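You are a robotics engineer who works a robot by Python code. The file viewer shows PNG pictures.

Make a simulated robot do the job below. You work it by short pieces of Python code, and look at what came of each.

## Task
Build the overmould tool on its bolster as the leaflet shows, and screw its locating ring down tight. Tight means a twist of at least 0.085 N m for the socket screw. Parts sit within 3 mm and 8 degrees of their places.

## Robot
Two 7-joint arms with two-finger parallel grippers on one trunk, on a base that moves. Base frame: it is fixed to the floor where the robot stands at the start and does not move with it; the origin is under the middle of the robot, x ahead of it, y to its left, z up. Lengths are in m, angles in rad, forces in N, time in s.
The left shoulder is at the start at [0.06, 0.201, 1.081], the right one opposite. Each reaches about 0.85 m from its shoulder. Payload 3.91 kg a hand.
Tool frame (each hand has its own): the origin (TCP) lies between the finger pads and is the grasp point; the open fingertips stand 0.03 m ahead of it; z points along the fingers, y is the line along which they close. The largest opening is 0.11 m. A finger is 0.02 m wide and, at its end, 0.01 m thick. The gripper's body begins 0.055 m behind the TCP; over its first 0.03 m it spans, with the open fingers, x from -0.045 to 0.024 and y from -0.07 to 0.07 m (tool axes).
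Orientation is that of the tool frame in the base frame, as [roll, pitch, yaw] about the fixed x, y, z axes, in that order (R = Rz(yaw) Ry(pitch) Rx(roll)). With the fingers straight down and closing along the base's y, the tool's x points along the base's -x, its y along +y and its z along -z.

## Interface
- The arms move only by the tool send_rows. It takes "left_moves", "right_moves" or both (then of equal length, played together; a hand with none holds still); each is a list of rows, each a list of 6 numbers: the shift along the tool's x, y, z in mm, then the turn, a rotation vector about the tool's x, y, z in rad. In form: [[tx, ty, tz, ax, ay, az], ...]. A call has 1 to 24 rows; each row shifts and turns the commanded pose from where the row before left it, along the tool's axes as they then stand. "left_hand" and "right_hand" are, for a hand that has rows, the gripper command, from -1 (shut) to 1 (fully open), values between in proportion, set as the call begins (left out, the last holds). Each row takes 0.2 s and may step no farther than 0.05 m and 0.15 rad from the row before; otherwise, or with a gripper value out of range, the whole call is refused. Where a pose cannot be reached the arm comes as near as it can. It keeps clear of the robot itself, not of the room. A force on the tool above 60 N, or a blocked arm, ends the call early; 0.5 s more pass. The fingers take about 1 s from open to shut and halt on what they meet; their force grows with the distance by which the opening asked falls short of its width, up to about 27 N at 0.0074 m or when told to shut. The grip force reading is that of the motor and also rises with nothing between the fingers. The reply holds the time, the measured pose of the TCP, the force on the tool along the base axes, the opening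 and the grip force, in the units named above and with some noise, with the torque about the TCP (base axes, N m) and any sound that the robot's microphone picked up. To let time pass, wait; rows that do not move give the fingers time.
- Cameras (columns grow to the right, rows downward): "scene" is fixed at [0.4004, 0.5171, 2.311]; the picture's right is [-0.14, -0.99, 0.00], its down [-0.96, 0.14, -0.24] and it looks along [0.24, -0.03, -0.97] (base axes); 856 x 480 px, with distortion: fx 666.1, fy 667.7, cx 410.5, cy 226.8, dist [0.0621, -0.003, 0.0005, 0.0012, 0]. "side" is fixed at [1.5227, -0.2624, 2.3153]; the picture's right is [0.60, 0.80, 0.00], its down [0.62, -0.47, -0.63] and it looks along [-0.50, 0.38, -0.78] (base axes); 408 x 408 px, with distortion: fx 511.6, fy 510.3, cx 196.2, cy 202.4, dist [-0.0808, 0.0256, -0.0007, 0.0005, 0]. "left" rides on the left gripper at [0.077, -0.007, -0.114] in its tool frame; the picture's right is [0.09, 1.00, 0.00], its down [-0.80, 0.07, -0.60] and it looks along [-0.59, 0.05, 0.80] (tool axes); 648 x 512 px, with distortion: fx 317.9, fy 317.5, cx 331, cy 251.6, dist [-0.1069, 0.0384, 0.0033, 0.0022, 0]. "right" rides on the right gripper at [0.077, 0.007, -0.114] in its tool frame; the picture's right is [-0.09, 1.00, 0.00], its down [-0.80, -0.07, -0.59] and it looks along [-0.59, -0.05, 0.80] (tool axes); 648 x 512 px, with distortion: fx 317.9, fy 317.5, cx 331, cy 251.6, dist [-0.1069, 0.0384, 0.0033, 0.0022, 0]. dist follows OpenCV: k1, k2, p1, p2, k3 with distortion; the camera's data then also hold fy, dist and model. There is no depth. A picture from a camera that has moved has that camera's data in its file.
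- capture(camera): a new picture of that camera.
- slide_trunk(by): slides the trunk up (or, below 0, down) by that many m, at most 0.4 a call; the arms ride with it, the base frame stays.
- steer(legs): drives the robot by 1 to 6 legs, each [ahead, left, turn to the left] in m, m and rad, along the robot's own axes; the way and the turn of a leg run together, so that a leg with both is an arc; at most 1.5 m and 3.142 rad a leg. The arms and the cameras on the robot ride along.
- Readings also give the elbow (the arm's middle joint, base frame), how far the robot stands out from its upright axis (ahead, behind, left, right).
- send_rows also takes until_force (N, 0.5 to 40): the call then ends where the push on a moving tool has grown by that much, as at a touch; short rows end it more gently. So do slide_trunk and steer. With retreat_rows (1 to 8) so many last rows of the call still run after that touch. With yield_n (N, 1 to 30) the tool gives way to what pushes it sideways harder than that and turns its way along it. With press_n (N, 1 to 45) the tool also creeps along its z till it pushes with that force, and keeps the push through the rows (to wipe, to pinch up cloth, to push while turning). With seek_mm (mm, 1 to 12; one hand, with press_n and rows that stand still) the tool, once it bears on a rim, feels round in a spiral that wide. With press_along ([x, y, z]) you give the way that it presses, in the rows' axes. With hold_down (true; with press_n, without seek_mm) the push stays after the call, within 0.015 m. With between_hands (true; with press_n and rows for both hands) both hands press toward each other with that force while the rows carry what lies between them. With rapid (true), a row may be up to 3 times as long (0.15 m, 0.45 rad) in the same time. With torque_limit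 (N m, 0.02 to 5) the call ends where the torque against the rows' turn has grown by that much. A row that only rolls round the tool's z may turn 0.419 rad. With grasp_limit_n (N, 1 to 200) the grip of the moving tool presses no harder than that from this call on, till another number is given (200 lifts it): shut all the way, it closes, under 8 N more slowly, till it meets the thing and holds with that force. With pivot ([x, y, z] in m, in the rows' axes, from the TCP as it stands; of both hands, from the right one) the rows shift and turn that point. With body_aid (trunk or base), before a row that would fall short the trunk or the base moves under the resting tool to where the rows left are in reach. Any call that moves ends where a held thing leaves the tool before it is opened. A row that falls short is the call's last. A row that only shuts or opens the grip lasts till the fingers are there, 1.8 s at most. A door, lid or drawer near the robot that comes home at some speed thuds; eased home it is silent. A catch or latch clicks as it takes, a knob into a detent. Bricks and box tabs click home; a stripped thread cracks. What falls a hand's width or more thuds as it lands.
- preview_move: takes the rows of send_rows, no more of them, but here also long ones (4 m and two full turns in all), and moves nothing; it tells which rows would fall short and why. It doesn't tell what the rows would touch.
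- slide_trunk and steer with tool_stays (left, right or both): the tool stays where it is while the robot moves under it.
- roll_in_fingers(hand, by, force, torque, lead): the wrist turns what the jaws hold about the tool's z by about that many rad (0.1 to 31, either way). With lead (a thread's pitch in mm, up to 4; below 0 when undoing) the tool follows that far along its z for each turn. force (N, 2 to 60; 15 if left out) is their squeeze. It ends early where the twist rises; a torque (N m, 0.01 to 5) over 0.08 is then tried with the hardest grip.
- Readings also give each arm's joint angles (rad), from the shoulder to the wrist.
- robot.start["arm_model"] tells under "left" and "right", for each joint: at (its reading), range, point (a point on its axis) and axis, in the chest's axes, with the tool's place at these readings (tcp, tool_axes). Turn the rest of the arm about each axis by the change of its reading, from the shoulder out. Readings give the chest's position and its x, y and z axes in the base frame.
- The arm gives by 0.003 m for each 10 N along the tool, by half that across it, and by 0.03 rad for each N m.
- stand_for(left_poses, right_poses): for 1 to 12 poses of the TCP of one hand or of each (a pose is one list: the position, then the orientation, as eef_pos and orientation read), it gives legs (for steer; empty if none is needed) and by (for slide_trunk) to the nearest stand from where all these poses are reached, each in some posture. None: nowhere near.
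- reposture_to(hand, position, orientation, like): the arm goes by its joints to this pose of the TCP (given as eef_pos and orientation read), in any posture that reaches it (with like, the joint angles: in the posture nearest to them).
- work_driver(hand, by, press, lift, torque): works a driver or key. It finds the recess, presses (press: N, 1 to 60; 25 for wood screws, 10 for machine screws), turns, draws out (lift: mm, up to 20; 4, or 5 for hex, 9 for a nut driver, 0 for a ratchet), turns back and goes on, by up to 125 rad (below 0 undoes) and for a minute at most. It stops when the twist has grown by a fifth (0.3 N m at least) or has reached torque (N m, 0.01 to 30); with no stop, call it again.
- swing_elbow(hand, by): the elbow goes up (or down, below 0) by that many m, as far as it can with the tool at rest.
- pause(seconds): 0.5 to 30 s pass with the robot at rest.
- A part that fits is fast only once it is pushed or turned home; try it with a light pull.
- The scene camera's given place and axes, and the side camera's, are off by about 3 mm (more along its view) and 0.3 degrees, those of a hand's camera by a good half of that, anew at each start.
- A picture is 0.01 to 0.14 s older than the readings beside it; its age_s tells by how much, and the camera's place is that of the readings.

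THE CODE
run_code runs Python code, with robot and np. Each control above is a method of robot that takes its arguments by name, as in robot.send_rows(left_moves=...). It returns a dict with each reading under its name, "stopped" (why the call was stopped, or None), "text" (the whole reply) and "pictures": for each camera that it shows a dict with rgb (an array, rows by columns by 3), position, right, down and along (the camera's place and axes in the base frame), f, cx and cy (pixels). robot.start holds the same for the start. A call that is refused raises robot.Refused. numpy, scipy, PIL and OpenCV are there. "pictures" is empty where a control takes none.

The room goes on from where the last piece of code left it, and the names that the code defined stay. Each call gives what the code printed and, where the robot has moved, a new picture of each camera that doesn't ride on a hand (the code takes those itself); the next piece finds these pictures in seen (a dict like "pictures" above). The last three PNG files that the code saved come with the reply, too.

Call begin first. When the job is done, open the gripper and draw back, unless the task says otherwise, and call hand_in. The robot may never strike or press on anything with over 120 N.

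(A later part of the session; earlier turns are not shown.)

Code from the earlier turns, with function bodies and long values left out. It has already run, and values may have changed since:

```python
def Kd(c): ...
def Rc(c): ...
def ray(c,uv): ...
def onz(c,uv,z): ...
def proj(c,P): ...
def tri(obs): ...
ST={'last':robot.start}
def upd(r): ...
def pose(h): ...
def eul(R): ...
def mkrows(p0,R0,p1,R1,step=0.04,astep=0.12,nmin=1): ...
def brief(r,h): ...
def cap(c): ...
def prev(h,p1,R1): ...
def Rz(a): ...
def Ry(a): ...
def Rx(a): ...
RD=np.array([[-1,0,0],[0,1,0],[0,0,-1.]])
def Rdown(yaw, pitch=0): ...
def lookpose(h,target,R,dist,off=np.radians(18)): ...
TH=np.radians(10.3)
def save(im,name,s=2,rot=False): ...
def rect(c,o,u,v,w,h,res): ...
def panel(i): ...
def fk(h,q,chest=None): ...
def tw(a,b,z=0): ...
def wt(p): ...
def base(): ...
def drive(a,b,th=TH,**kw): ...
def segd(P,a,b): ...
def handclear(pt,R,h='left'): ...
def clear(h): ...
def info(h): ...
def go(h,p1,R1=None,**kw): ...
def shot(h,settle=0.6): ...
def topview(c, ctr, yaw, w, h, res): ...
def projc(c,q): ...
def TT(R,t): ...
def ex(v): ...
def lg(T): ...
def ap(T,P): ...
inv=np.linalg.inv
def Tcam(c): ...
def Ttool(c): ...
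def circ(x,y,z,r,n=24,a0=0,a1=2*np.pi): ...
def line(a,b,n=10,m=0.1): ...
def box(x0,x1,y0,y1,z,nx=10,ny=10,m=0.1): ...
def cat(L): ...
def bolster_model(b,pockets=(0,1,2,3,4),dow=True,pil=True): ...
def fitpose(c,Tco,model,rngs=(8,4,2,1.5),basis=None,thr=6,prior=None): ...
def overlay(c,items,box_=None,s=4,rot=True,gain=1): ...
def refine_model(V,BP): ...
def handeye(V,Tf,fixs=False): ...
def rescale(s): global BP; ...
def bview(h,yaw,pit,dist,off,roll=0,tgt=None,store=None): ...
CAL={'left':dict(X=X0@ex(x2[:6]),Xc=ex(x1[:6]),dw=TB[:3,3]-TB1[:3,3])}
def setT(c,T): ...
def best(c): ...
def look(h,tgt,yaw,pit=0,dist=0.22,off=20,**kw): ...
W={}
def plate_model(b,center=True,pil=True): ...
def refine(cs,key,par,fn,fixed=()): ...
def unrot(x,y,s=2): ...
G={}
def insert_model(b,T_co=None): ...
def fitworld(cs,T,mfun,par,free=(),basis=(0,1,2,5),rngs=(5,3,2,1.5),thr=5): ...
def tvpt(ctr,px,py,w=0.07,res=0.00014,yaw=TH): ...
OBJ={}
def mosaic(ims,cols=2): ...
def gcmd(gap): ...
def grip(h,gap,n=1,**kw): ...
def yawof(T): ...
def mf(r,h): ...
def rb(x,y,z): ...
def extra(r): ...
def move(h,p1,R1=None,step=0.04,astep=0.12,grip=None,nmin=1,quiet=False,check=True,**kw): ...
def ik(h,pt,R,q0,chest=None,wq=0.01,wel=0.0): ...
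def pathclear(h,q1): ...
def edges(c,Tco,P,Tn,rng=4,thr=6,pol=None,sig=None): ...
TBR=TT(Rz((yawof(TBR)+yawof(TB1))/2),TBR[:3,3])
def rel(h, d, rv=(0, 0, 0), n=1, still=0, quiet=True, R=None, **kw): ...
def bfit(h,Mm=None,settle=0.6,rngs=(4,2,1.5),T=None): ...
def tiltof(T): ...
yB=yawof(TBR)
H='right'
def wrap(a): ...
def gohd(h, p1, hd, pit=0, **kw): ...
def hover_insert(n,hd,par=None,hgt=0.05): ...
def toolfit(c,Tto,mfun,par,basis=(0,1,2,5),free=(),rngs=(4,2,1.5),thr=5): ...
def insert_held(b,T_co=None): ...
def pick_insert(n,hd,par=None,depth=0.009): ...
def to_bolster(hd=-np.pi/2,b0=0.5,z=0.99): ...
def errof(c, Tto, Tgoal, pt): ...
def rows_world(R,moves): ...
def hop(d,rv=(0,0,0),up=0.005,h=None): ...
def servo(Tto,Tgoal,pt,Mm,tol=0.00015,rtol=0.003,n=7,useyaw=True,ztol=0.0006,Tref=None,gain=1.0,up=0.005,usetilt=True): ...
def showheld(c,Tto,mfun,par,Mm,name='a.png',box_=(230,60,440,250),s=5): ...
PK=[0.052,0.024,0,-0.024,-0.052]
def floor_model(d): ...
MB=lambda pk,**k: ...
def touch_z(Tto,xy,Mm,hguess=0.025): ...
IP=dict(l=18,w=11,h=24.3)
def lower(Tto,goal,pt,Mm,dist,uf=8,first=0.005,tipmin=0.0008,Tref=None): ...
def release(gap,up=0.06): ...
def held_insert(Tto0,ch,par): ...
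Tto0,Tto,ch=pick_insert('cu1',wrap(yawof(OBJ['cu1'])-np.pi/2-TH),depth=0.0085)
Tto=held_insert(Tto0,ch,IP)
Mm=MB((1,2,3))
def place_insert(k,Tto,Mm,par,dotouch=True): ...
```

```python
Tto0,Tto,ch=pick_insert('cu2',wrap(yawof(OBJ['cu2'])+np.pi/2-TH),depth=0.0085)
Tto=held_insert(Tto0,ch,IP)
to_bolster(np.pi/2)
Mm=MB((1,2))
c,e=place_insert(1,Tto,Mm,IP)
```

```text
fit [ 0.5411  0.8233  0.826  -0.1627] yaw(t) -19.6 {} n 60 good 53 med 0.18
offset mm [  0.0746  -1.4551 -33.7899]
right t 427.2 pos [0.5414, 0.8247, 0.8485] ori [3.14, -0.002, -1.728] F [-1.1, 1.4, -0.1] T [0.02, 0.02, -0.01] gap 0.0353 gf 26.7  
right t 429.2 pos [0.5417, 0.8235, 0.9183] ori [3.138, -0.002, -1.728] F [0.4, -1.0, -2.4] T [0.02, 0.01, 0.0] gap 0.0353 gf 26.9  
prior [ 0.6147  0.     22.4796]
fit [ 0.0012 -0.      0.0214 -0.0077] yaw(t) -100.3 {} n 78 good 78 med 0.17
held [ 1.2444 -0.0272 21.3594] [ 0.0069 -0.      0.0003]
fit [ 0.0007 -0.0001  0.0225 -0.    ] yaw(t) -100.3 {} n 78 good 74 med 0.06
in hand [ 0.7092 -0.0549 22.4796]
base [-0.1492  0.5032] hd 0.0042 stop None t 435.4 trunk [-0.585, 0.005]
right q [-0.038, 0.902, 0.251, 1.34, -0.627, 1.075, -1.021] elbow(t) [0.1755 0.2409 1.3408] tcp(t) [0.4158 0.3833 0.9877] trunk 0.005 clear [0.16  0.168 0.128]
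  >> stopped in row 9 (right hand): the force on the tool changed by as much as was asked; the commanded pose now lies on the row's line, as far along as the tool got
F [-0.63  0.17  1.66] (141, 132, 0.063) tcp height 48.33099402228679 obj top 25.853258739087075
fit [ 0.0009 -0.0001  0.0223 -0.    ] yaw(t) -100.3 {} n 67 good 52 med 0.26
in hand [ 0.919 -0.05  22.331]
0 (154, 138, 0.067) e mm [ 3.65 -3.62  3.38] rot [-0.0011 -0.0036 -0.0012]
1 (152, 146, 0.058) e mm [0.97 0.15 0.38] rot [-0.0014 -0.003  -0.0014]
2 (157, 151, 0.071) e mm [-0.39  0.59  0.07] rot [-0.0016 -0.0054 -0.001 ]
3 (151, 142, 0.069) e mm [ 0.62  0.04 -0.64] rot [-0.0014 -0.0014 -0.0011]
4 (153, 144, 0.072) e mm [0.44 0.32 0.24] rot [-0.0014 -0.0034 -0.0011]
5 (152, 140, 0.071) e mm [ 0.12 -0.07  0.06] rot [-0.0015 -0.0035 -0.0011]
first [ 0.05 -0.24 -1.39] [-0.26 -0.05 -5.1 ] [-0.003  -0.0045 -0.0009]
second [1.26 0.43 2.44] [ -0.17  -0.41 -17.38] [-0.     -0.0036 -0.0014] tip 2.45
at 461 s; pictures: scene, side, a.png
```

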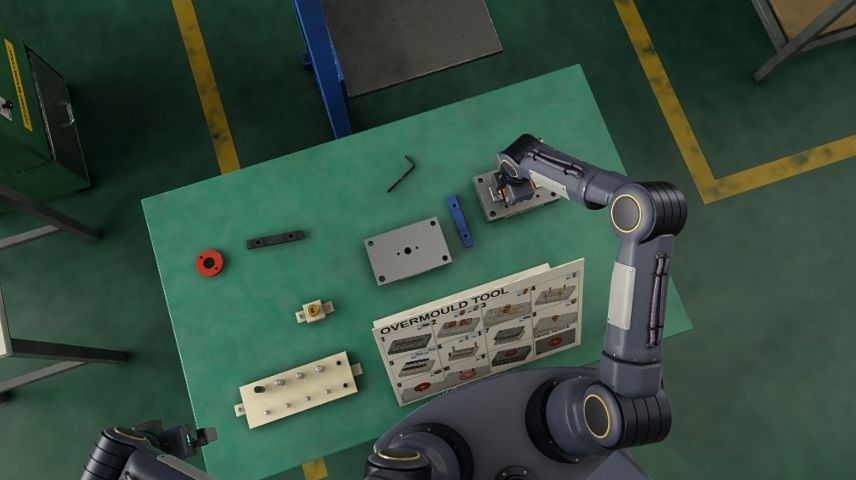

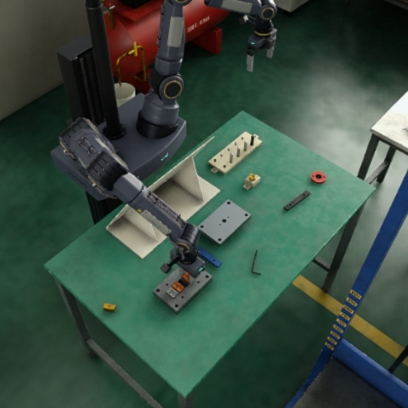

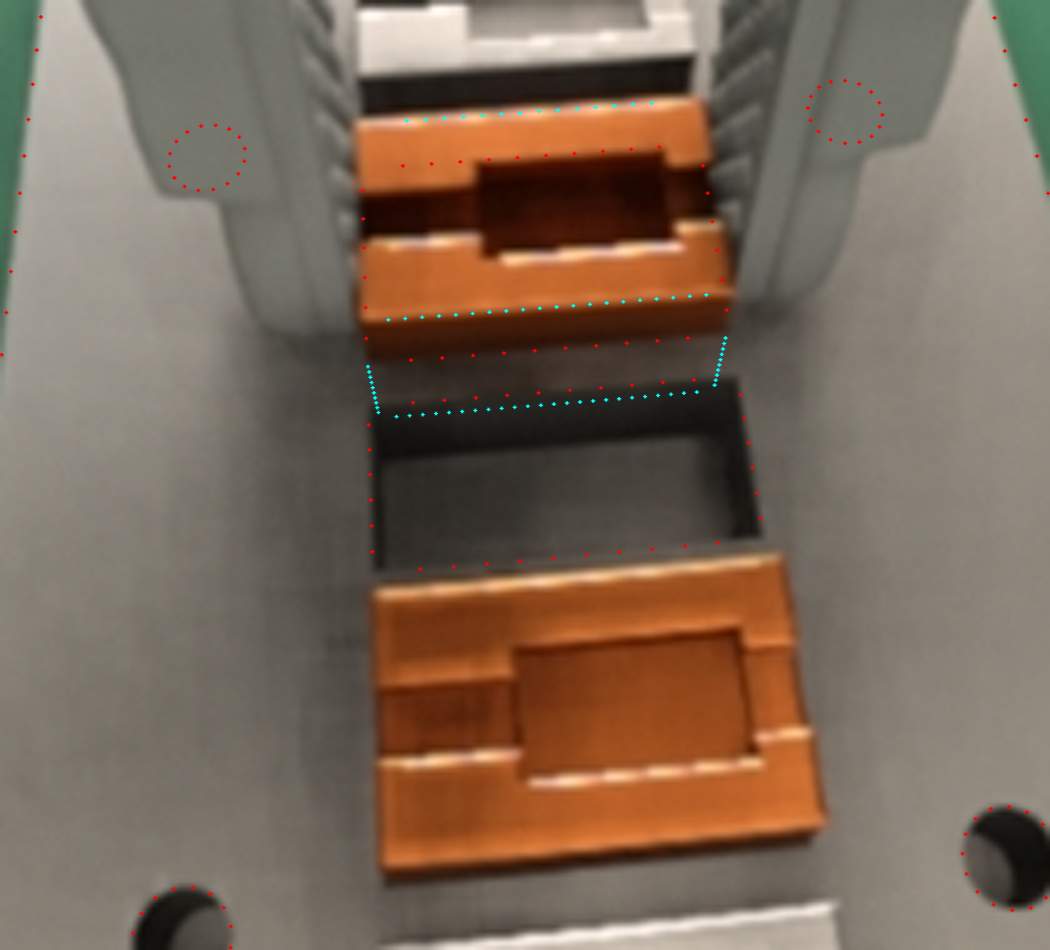

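```python
release(0.052)
r=gohd(H,tw(0.38,0.12,0.96),0.6)
G['gold'][2]=0.826
c=look(H,G['gold'],0.6,0,0.2,20); W['gold']=[c]
save(topview(c,G['gold'],TH,0.07,0.07,0.00014),'a.png',2)
```

```text
right t 461.8 pos [0.8091, 0.2397, 0.8608] ori [-3.137, 0.0, -1.389] F [0.2, 0.8, 0.5] T [-0.01, 0.0, -0.03] gap 0.0525 gf 0.0  
err [-2.3  1.7  0.1] q [0.586, 0.716, -0.007, 1.546, -0.436, 0.721, -0.887] [0.19  0.162 0.153]
at 468 s; pictures: scene, side, a.png
```

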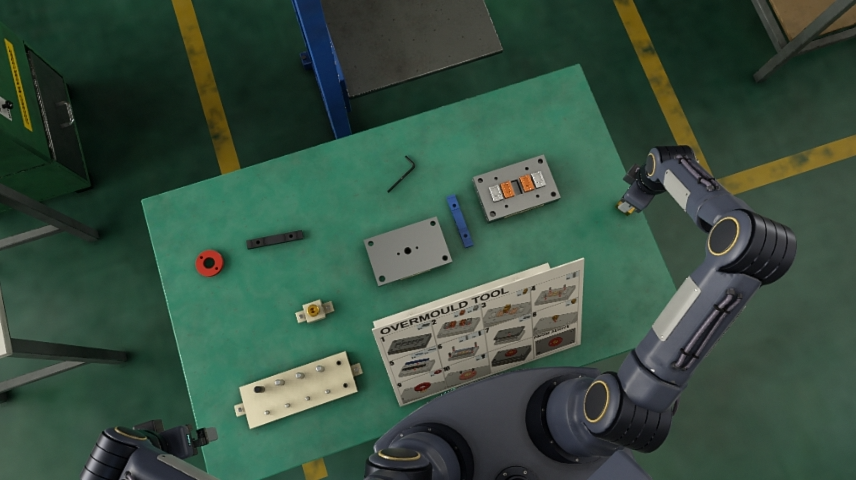

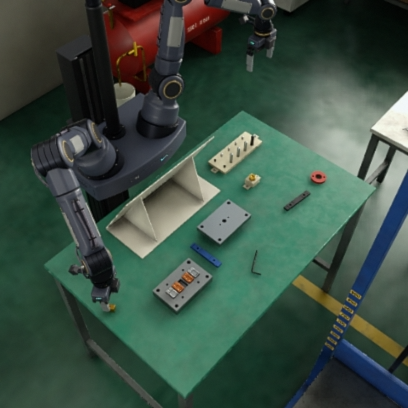

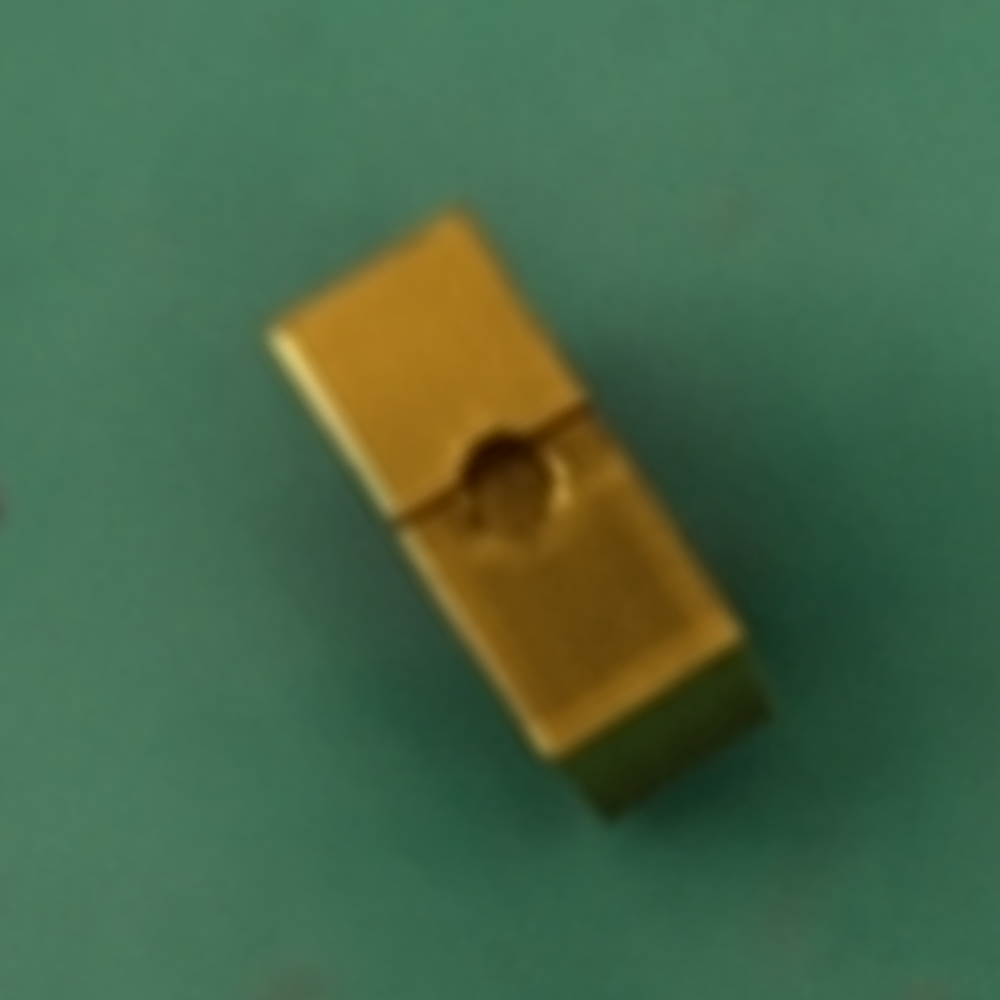

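```python
IG=dict(l=18,w=8,h=24.3)
OBJ['gold']=TT(Rz(TH+np.radians(33)),tvpt(G['gold'],254,242))
OBJ['gold'],q=fitworld([c],OBJ['gold'],insert_model,IG,(),basis=(0,1,5))
hd=wrap(yawof(OBJ['gold'])-np.pi/2-TH)
c=hover_insert('gold',hd,IG)
Tto0,Tto,ch=pick_insert('gold',hd,IG,depth=0.0085)
Tto=held_insert(Tto0,ch,IG)
r=gohd(H,tw(0.38,0.12,0.96),-np.pi/2)
Mm=MB((2,))
c,e=place_insert(2,Tto,Mm,IG)
```

```text
fit [ 0.7344 -0.0239  0.826   0.7687] yaw(t) 33.7 {} n 64 good 62 med 0.16
fit [ 0.7346 -0.0244  0.826   0.7611] yaw(t) 33.3 {} n 76 good 62 med 0.21
right q [0.339, 0.728, -0.389, 1.562, -0.044, 0.688, 0.405] elbow(t) [0.1233 0.1465 1.3538] tcp(t) [0.2899 0.0382 0.9046] trunk 0.005 clear [0.183 0.157 0.12 ]
fit [ 0.7341 -0.0238  0.826   0.7645] yaw(t) 33.5 {} n 71 good 58 med 0.3
offset mm [ -0.4758  -1.527  -34.3648]
right t 475.9 pos [0.7352, -0.0245, 0.8494] ori [-3.139, -0.001, 2.338] F [0.8, -0.4, 1.7] T [-0.04, 0.02, 0.05] gap 0.0354 gf 26.7  
right t 477.9 pos [0.7344, -0.0279, 0.9176] ori [-3.141, -0.003, 2.338] F [0.1, -0.5, -0.3] T [-0.02, -0.04, 0.0] gap 0.0354 gf 27.0  
prior [ 1.1856  0.     22.9369]
fit [ 0.0004 -0.0001  0.0225  0.0119] yaw(t) 80.2 {} n 75 good 75 med 0.07
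held [ 0.4373 -0.0852 22.5491] [-0.0107 -0.     -0.0093]
fit [ 0.0002 -0.0001  0.0229  0.    ] yaw(t) 79.7 {} n 75 good 71 med 0.1
in hand [ 0.1702 -0.0609 22.9369]
  >> stopped in row 10 (right hand): the force on the tool changed by as much as was asked; the commanded pose now lies on the row's line, as far along as the tool got
F [-0.14  0.17 -1.05] (159, 146, 0.065) tcp height 47.96223739077021 obj top 25.02733202532703
fit [ 0.001  -0.0001  0.022   0.    ] yaw(t) 79.7 {} n 61 good 43 med 0.31
in hand [ 0.962  -0.1255 21.9622]
0 (148, 137, 0.065) e mm [ 4.68 -3.82  3.07] rot [0.0058 0.0051 0.0008]
1 (170, 126, 0.224) e mm [ 0.3   0.88 -0.18] rot [0.0074 0.0051 0.0005]
2 (160, 145, 0.072) e mm [ 0.14 -0.48  0.  ] rot [0.0038 0.0042 0.0003]
3 (165, 144, 0.09) e mm [-0.41  0.76  0.9 ] rot [0.0042 0.0021 0.0002]
4 (160, 145, 0.072) e mm [-0.25 -0.49  0.77] rot [0.0034 0.0038 0.0004]
5 (157, 141, 0.069) e mm [ 0.55 -0.21 -0.28] rot [ 0.0009 -0.0036  0.0003]
6 (167, 142, 0.084) e mm [-0.69  0.13 -0.16] rot [ 0.0003 -0.0045  0.0005]
7 (158, 144, 0.069) e mm [ 0.07 -0.07 -0.22] rot [ 0.0003 -0.0035  0.0004]
first [-1.97  0.57 -0.66] [ 0.08  0.58 -4.97] [ 0.005  -0.0005  0.0019]
second [-2.3   0.7   2.32] [  0.09   0.56 -17.46] [0.0032 0.001  0.0023] tip 1.99
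at 511 s; pictures: scene, side, a.png
```

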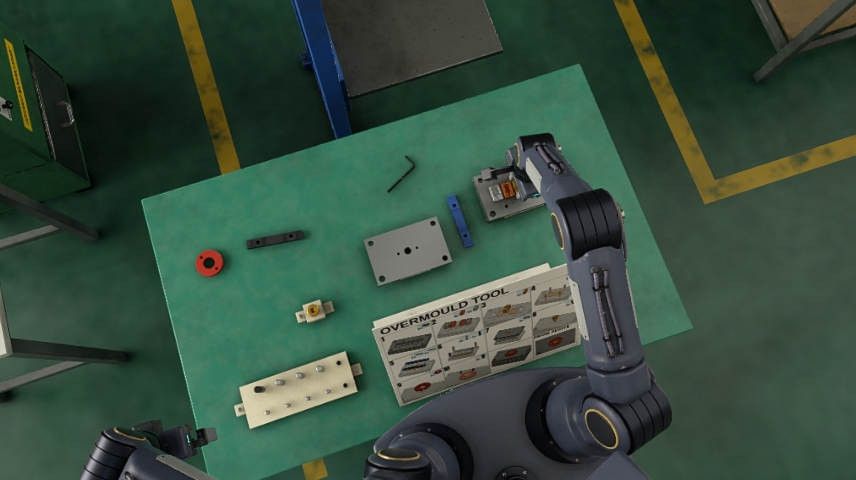

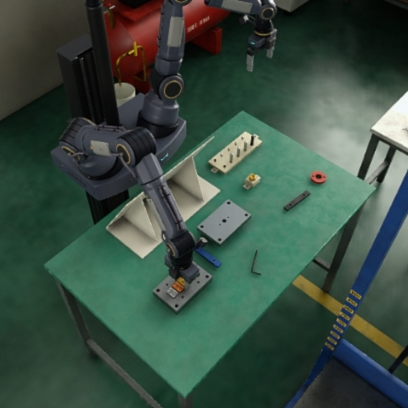

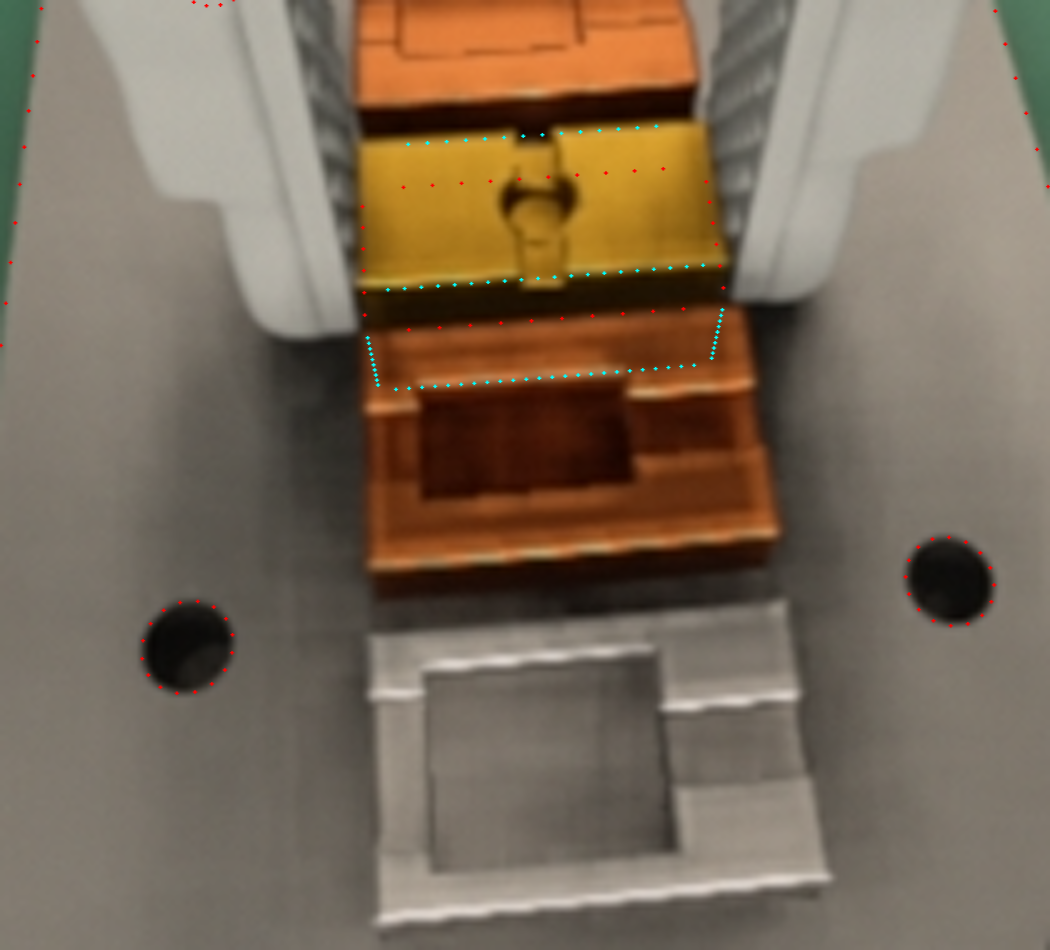

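```python
release(0.052); r=grip(H,0.11)
c=look(H,TBR[:3,3],0,0.15,0.24,20); c['Tcb'],st=fitpose(c,inv(c['T'])@TBR,MB(()),rngs=(4,2,1.5)); print(st,lg(c['T']@c['Tcb']),lg(TBR))
save(c['rgb'][40:260,170:480][::-1,::-1],'b.png',4)
r=gohd(H,tw(0.40,0.40,1.0),0.8); r=drive(-0.15,0.72)
r=gohd(H,tw(0.34,0.85,1.0),0.8); r=drive(-0.25,0.72); info(H)
RK=[]
RK.append(look(H,tw(0.125,0.875,0.825),0.0,0,0.23,20))
save(RK[0]['rgb'],'a.png',2,True)
```

```text
right t 511.7 pos [0.813, 0.2136, 0.8629] ori [-3.14, -0.003, 1.756] F [-0.6, 0.3, -0.5] T [0.01, 0.0, -0.02] gap 0.0522 gf 0.1  
right t 514.4 pos [0.8131, 0.2157, 0.9217] ori [3.141, 0.004, 1.756] F [-0.6, 0.3, 0.7] T [0.0, -0.02, 0.0] gap 0.1099 gf 0.1  
err [-0.6  0.2 -0.3] q [-0.04, 0.766, -0.204, 1.632, -0.34, 0.59, 0.143] [0.182 0.115 0.07 ]
(272, 268, 0.052) [0.8133 0.2155 0.8305 0.0007 0.0003 0.1848] [0.8126 0.2152 0.8301 0.     0.     0.1834]
base [-0.145   0.7209] hd -0.0068 stop None t 522.4 trunk [-0.584, 0.006]
base [-0.2555  0.7176] hd -0.0018 stop None t 525.7 trunk [-0.585, 0.005]
right q [-0.621, 1.117, 0.075, 1.154, -0.379, 1.124, 0.068] elbow(t) [0.0519 0.6296 1.3423] tcp(t) [0.2348 0.8488 1.0005] trunk 0.005 clear [0.235 0.157 0.101]
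err [ 1.  -0.8 -0.1] q [-0.881, 1.127, -0.119, 1.513, -0.185, 0.773, 0.962] [0.271 0.163 0.106]
at 528 s; pictures: scene, side, b.png, a.png
```

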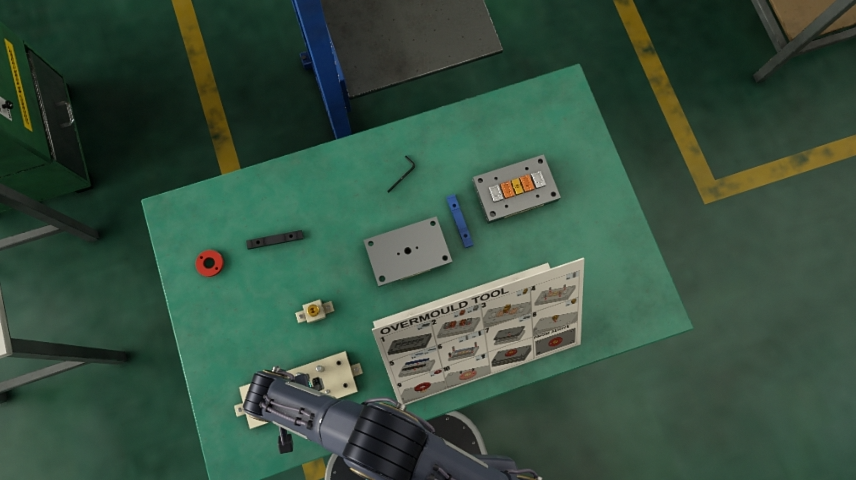

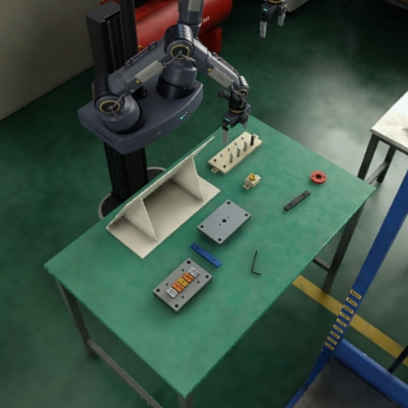

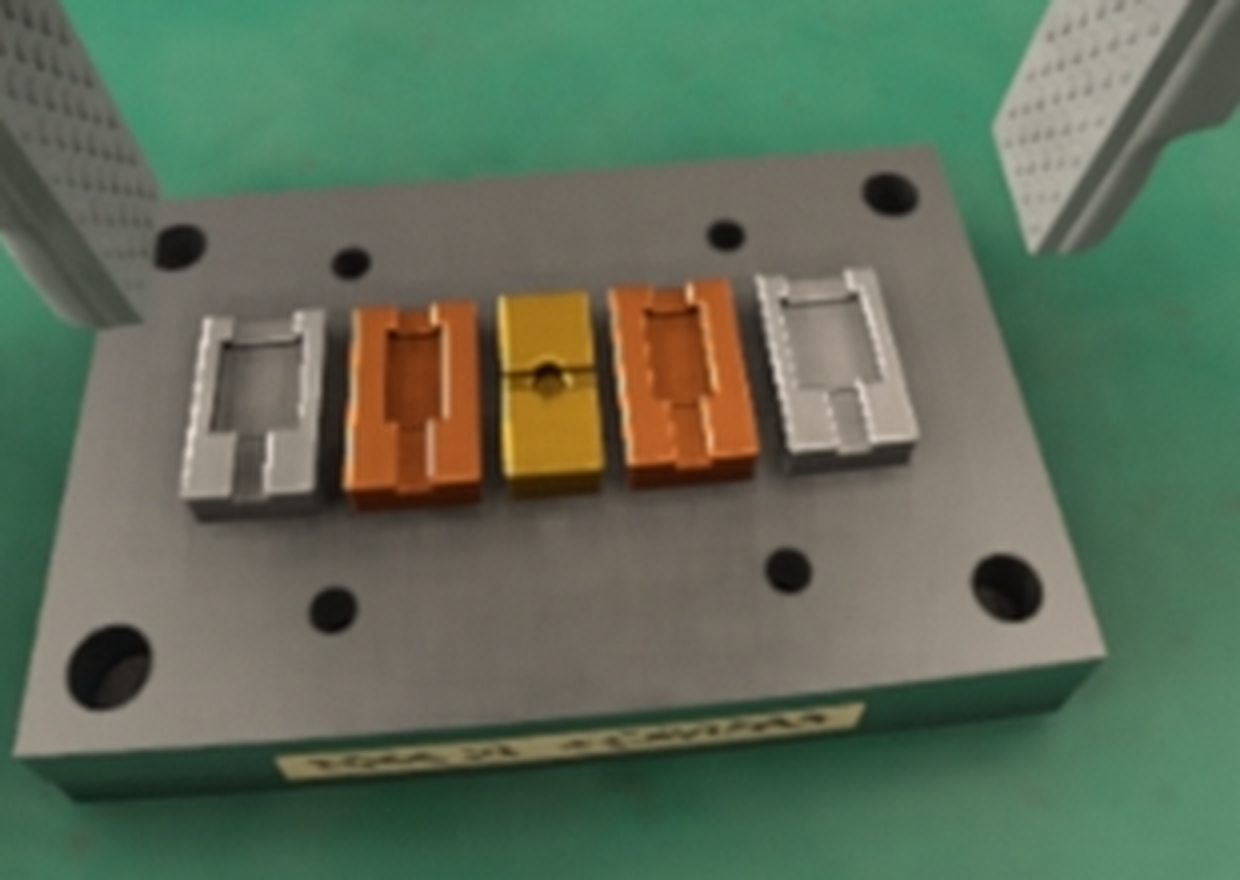

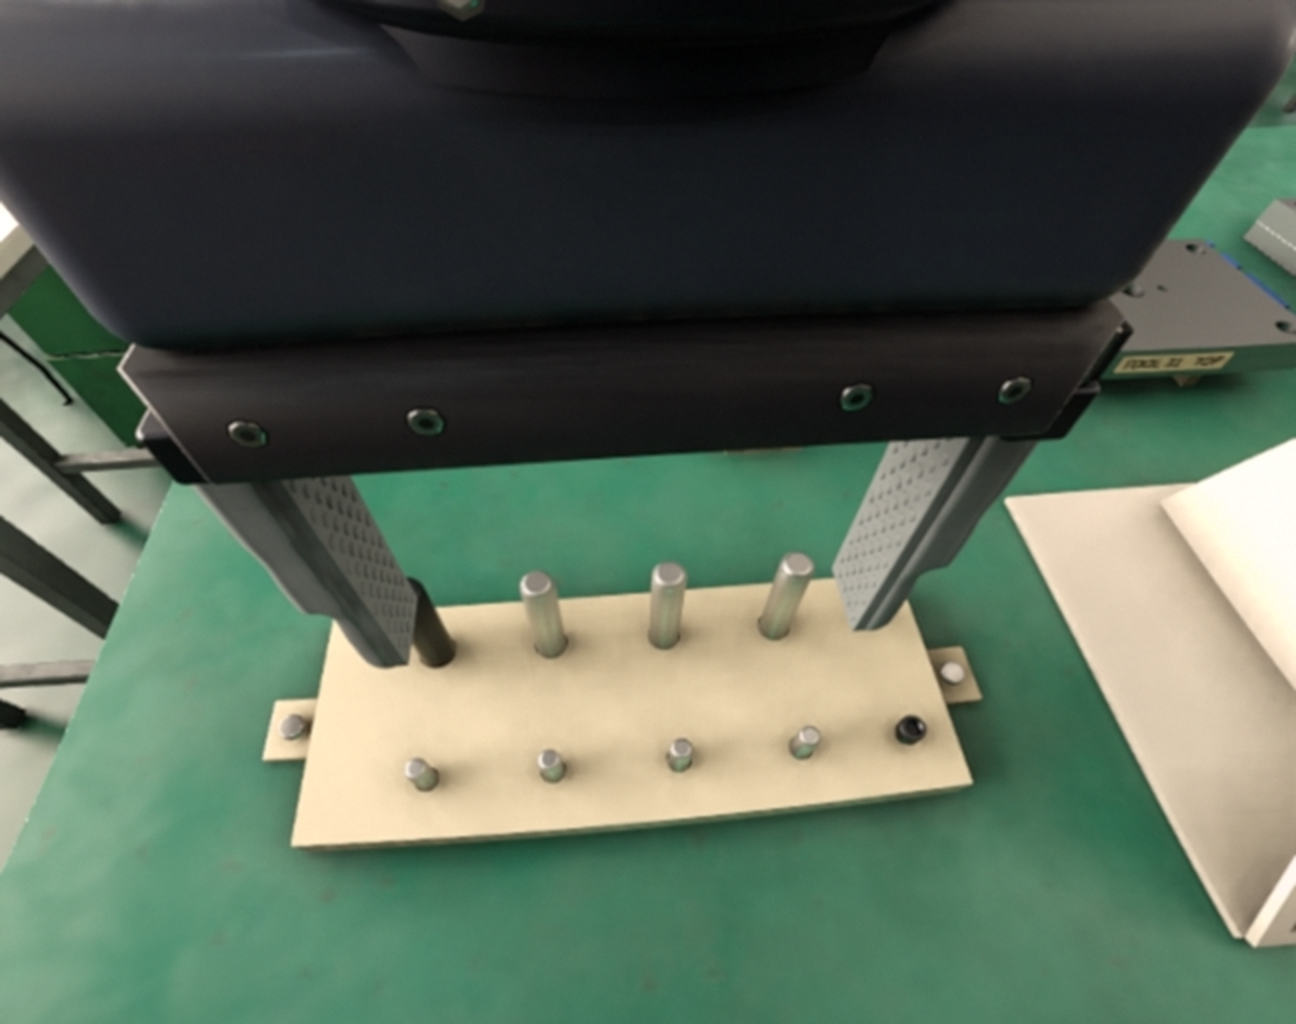

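```python
RK.append(look(H,tw(0.125,0.86,0.825),0.9,0.25,0.25,18))
RK.append(look(H,tw(0.125,0.86,0.825),1.7,0.1,0.26,20))
def rack_model(b,T=None):
    P,Tn=box(-b['hx']/1000,b['hx']/1000,-b['hy']/1000,b['hy']/1000,0,20,40,0.03); return P,Tn,-np.ones(len(P))
RP=dict(hx=45,hy=110)
cr=onz(RK[0],[unrot(293,846),unrot(972,783)],0.814); print(wt(cr[0]),wt(cr[1]))
TR_=TT(Rz(yB),tw(0.134,0.855,0.814))
TR_,RP=fitworld(RK+W['rack'],TR_,rack_model,RP,('hx','hy'),rngs=(8,5,3,2))
print(wt(TR_[:3,3]))
save(RK[1]['rgb'],'a.png',2,True);save(overlay(RK[2],[(inv(RK[2]['T'])@TR_,rack_model(RP)[0])],(150,0,520,300),s=4),'b.png',1)
```

```text
err [-0.7 -0.2 -0.6] q [-0.78, 0.927, -0.021, 1.873, -0.565, 0.382, 0.367] [0.288 0.13  0.078]
err [ 0.7  0.4 -0.3] q [-0.487, 1.021, 0.323, 1.632, -0.66, 0.808, -0.483] [0.238 0.122 0.053]
[0.0882 0.9847 0.814 ] [0.0892 0.7477 0.814 ]
fit [0.4355 0.7498 0.812  0.1837] yaw(t) 0.2 {'hx': 45.0, 'hy': 108.17} n 446 good 350 med 0.28
[0.134  0.8546 0.812 ]
at 533 s; pictures: scene, side, a.png, b.png
```

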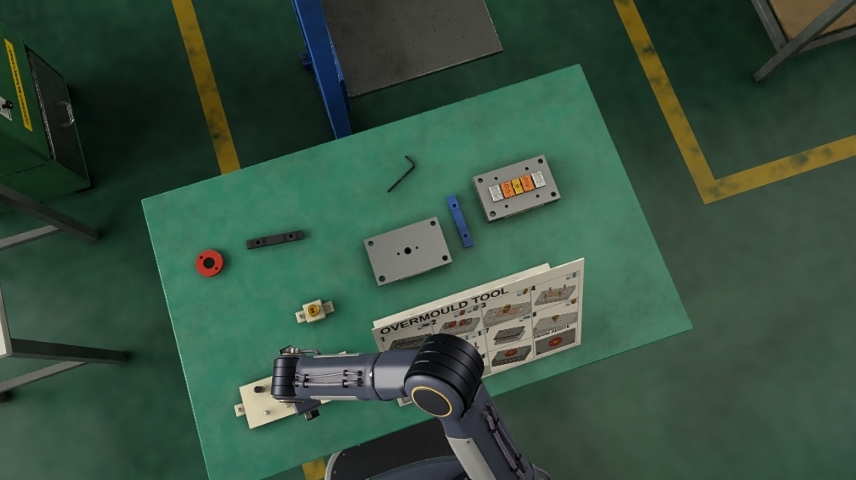

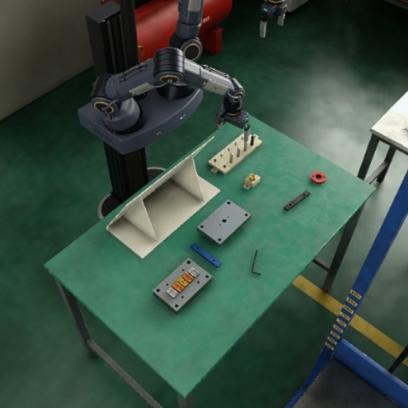

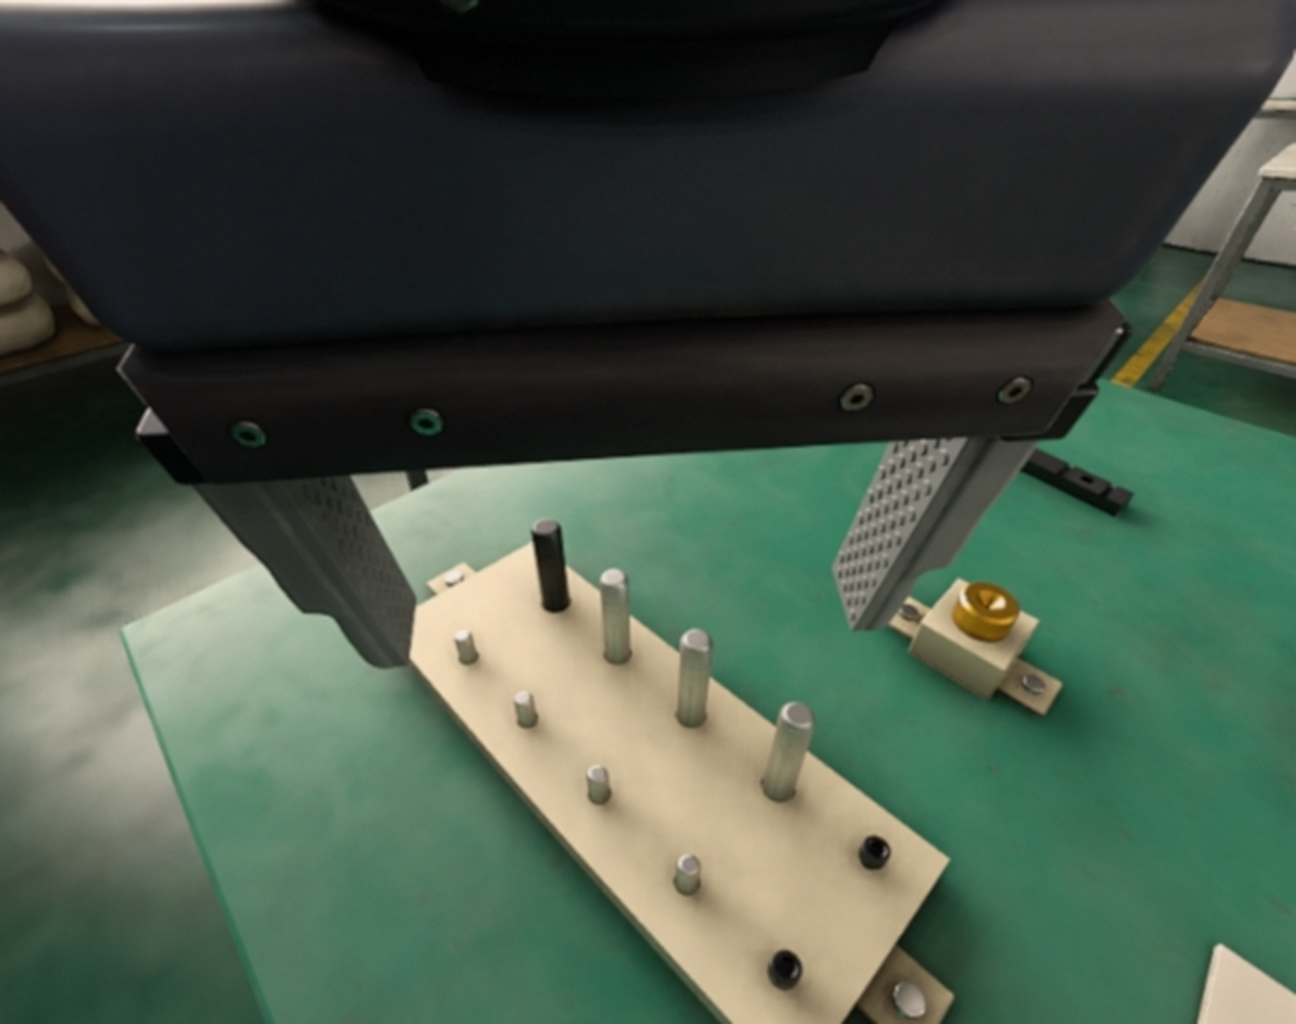

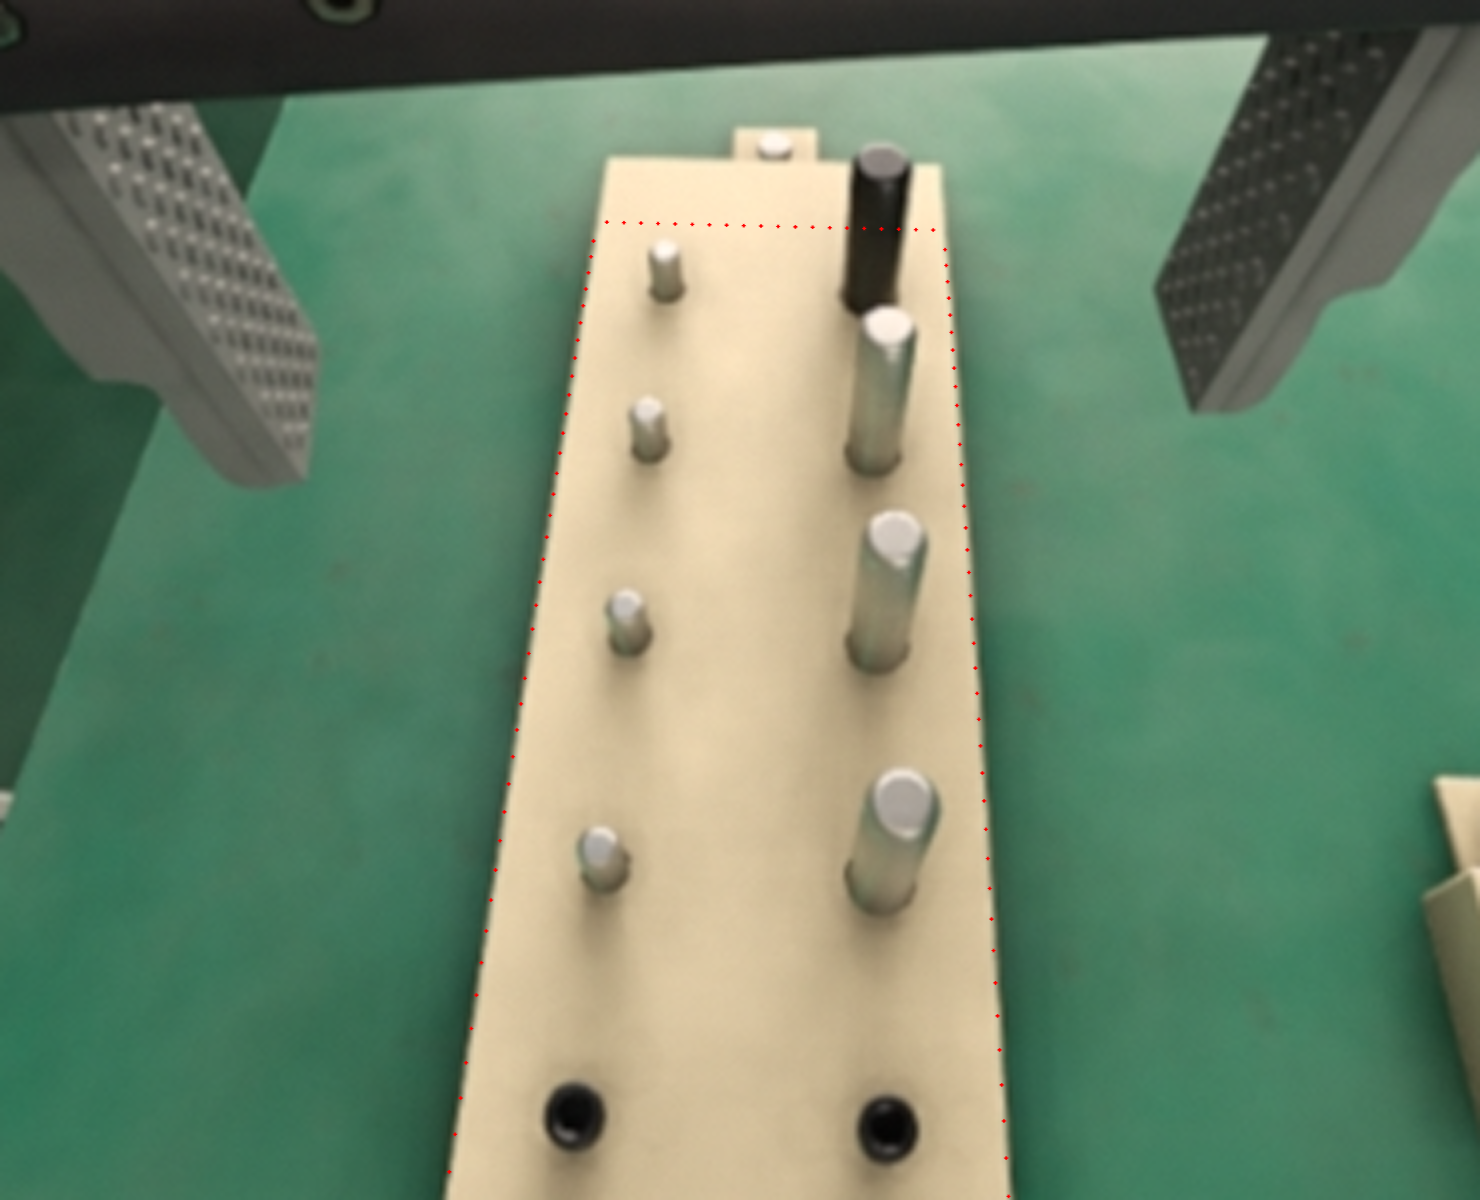

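```python
TR_=TT(Rz(yB),tw(0.134,0.866,0.812)); RP=dict(hx=45,hy=120)
TR_,RP=fitworld(RK+W['rack'],TR_,rack_model,RP,('hx','hy'),rngs=(5,3,2))
RP=dict(hx=45,hy=120); MR=rack_model(RP)
def relcam(c,Tco): 
    d={k:v for k,v in c.items()}; setT(d,inv(Tco)); return d
RC=[]
for c in RK+W['rack']:
    T,st=fitpose(c,inv(c['T'])@TR_,MR,rngs=(3,2,1.5),basis=[0,1,2,5]); print(st,lg(inv(TR_)@c['T']@T)*1000); RC.append(relcam(c,T))
u4=lambda x,y:(520-x/4-.5,300-y/4-.5)
tops=dict(P0=[(1,(547,526)),(2,(882,160)),(3,(553,909)),(4,(711,892))],P1=[(0,(537,583)),(1,(615,576)),(2,(888,325)),(3,(573,774)),(4,(633,777))],P2=[(0,(668,573)),(1,(696,637)),(2,(895,533)),(3,(590,670)),(4,(573,687))],P3=[(0,(797,563)),(1,(797,712)),(2,(903,797)),(3,(603,589)),(4,(526,616))],
D0=[(0,(414,766)),(1,(463,635)),(2,(664,249)),(3,(701,948)),(4,(811,857))],D1=[(0,(549,758)),(1,(523,697)),(2,(646,408)),(3,(703,822)),(4,(736,766))],D2=[(0,(681,747)),(1,(597,772)),(2,(625,603)),(3,(704,722)),(4,(674,690))],D3=[(0,(810,735)),(1,(688,862)),(2,(600,844)),(3,(705,642)),(4,(624,629))],
S0=[(1,(877,848)),(2,(889,1124)),(4,(499,621))],S1=[(0,(914,726)),(1,(787,965)),(2,(571,1112)),(3,(704,588)),(4,(586,589))])
PIN={}
for n,o in tops.items():
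    X,res=tri([(RC[i],u4(*uv) if i==2 else unrot(*uv)) for i,uv in o]); PIN[n]=X; print(n,X*1000,np.abs(res).max())
```

```text
fit [0.4334 0.7614 0.8119 0.1834] yaw(t) 0.2 {'hx': 45.02, 'hy': 120.0} n 483 good 386 med 0.25
(102, 99, 0.053) [ 0.0329  0.1843  0.1094 -0.     -0.     -0.0605]
(92, 88, 0.047) [-0.1721 -0.072  -0.2825  0.     -0.      1.5782]
(94, 94, 0.065) [ 0.28   -0.0402 -0.2622 -0.      0.     -0.5593]
(93, 93, 0.082) [-0.0211  0.4817  0.3143  0.     -0.      0.9422]
(103, 103, 0.042) [-0.5709 -0.0125  1.1946 -0.      0.      2.2165]
P0 [24.9906 74.5174 48.4932] 0.8
P1 [24.9763 29.7314 48.6088] 0.8
P2 [ 24.8527 -14.6856  48.7531] 0.4
P3 [ 24.8848 -59.3004  48.3984] 0.2
D0 [-24.5631  74.6351  15.8715] 0.9
D1 [-24.6792  29.9156  15.6851] 0.7
D2 [-24.6656 -14.8215  15.6545] 0.4
D3 [-24.7373 -59.4509  14.9719] 0.7
S0 [ 25.205  -99.6145   9.86  ] 0.5
S1 [-24.7216 -99.7073   9.9161] 1.0
at 533 s; pictures: none, as the robot has not moved
```

```python
for n in PIN: PIN[n][2]={'P':0.0485,'D':0.0157,'S':0.010}[n[0]]
def rfit(settle=0.5):
    c=best(shot(H,settle)); c['Tcb'],c['st']=fitpose(c,inv(c['T'])@TR_,MR,rngs=(4,2,1.5),basis=[0,1,2,5]); c['Tbt']=inv(c['Tcb'])@inv(CAL[H]['X']); return c
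def pick_pin(n,depth,gap,hd=0.0,lift=0.06,hover=0.012):
    P=PIN[n]; goal=P+[0,0,0.03-depth]; hd=hd+yawof(TR_)-TH
    r=gohd(H,ap(TR_,[P[0],P[1],0.105]),hd,grip=gcmd(gap))
    r=move(H,ap(TR_,goal+[0,0,depth+0.004]),Rdown(TH+hd),step=0.015,quiet=True)
    for i in range(4):
        c=rfit(); e=c['Tbt'][:3,3]-goal; print(c['st'],(e*1000).round(2),tiltof(c['Tbt']).round(4))
        if np.abs(e[:2]).max()<0.0005 or i==3: break
        hop(TR_[:3,:3]@np.r_[-e[:2]*(1 if i==0 else .7),0],up=0.004)
    r=rel(H,[0,0,-e[2]],n=8,until_force=4)
    if r['stopped']: raise Exception('touched')
    c=rfit(); print('at',((c['Tbt'][:3,3]-goal)*1000).round(2)); cb=c
    r=grip(H,0); c=rfit(); Tto=inv(c['Tbt'])@TT(Rz(hd+TH-yawof(TR_)),P); print('F',mf(ST['last'],H),'pin top in tool',(Tto[:3,3]*1000).round(2))
    r=rel(H,[0,0,0.014],n=10,until_force=10,yield_n=2)
    if r['stopped']: raise Exception('stuck')
    r=rel(H,[0,0,lift],n=5,quiet=False); ch=best(shot(H,0.5))
    Tto[:3,:3]=RD.T; Tto[1,3]=0
    return Tto,ch,cb
Tto0,ch,cb=pick_pin('D3',0.010,0.024)
save(mosaic([cb['rgb'][140:240,285:385][::-1,::-1],ch['rgb'][140:240,285:385][::-1,::-1]]),'a.png',8)
```

```text
(105, 90, 0.049) [-1.24  1.04 13.56] [0.002  0.0017 0.0012]
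(92, 89, 0.063) [ 1.73 -0.85 14.2 ] [0.0022 0.0018 0.0014]
(91, 89, 0.051) [-0.18  0.06 13.97] [0.0019 0.0012 0.0008]
at [-0.63  0.65  0.19]
right t 545.5 pos [0.4195, 0.6983, 0.8481] ori [3.14, -0.004, -2.958] F [-0.3, -1.3, 0.5] T [-0.03, -0.04, 0.02] gap 0.0066 gf 27.6  
F [ 0.56 -1.21 -0.05] pin top in tool [-0.21 -0.38 20.64]
right t 549.9 pos [0.4193, 0.698, 0.9227] ori [-3.141, 0.0, -2.956] F [-0.1, -0.5, -0.2] T [0.04, 0.0, 0.04] gap 0.0066 gf 27.0
at 550 s; pictures: scene, side, a.png
```

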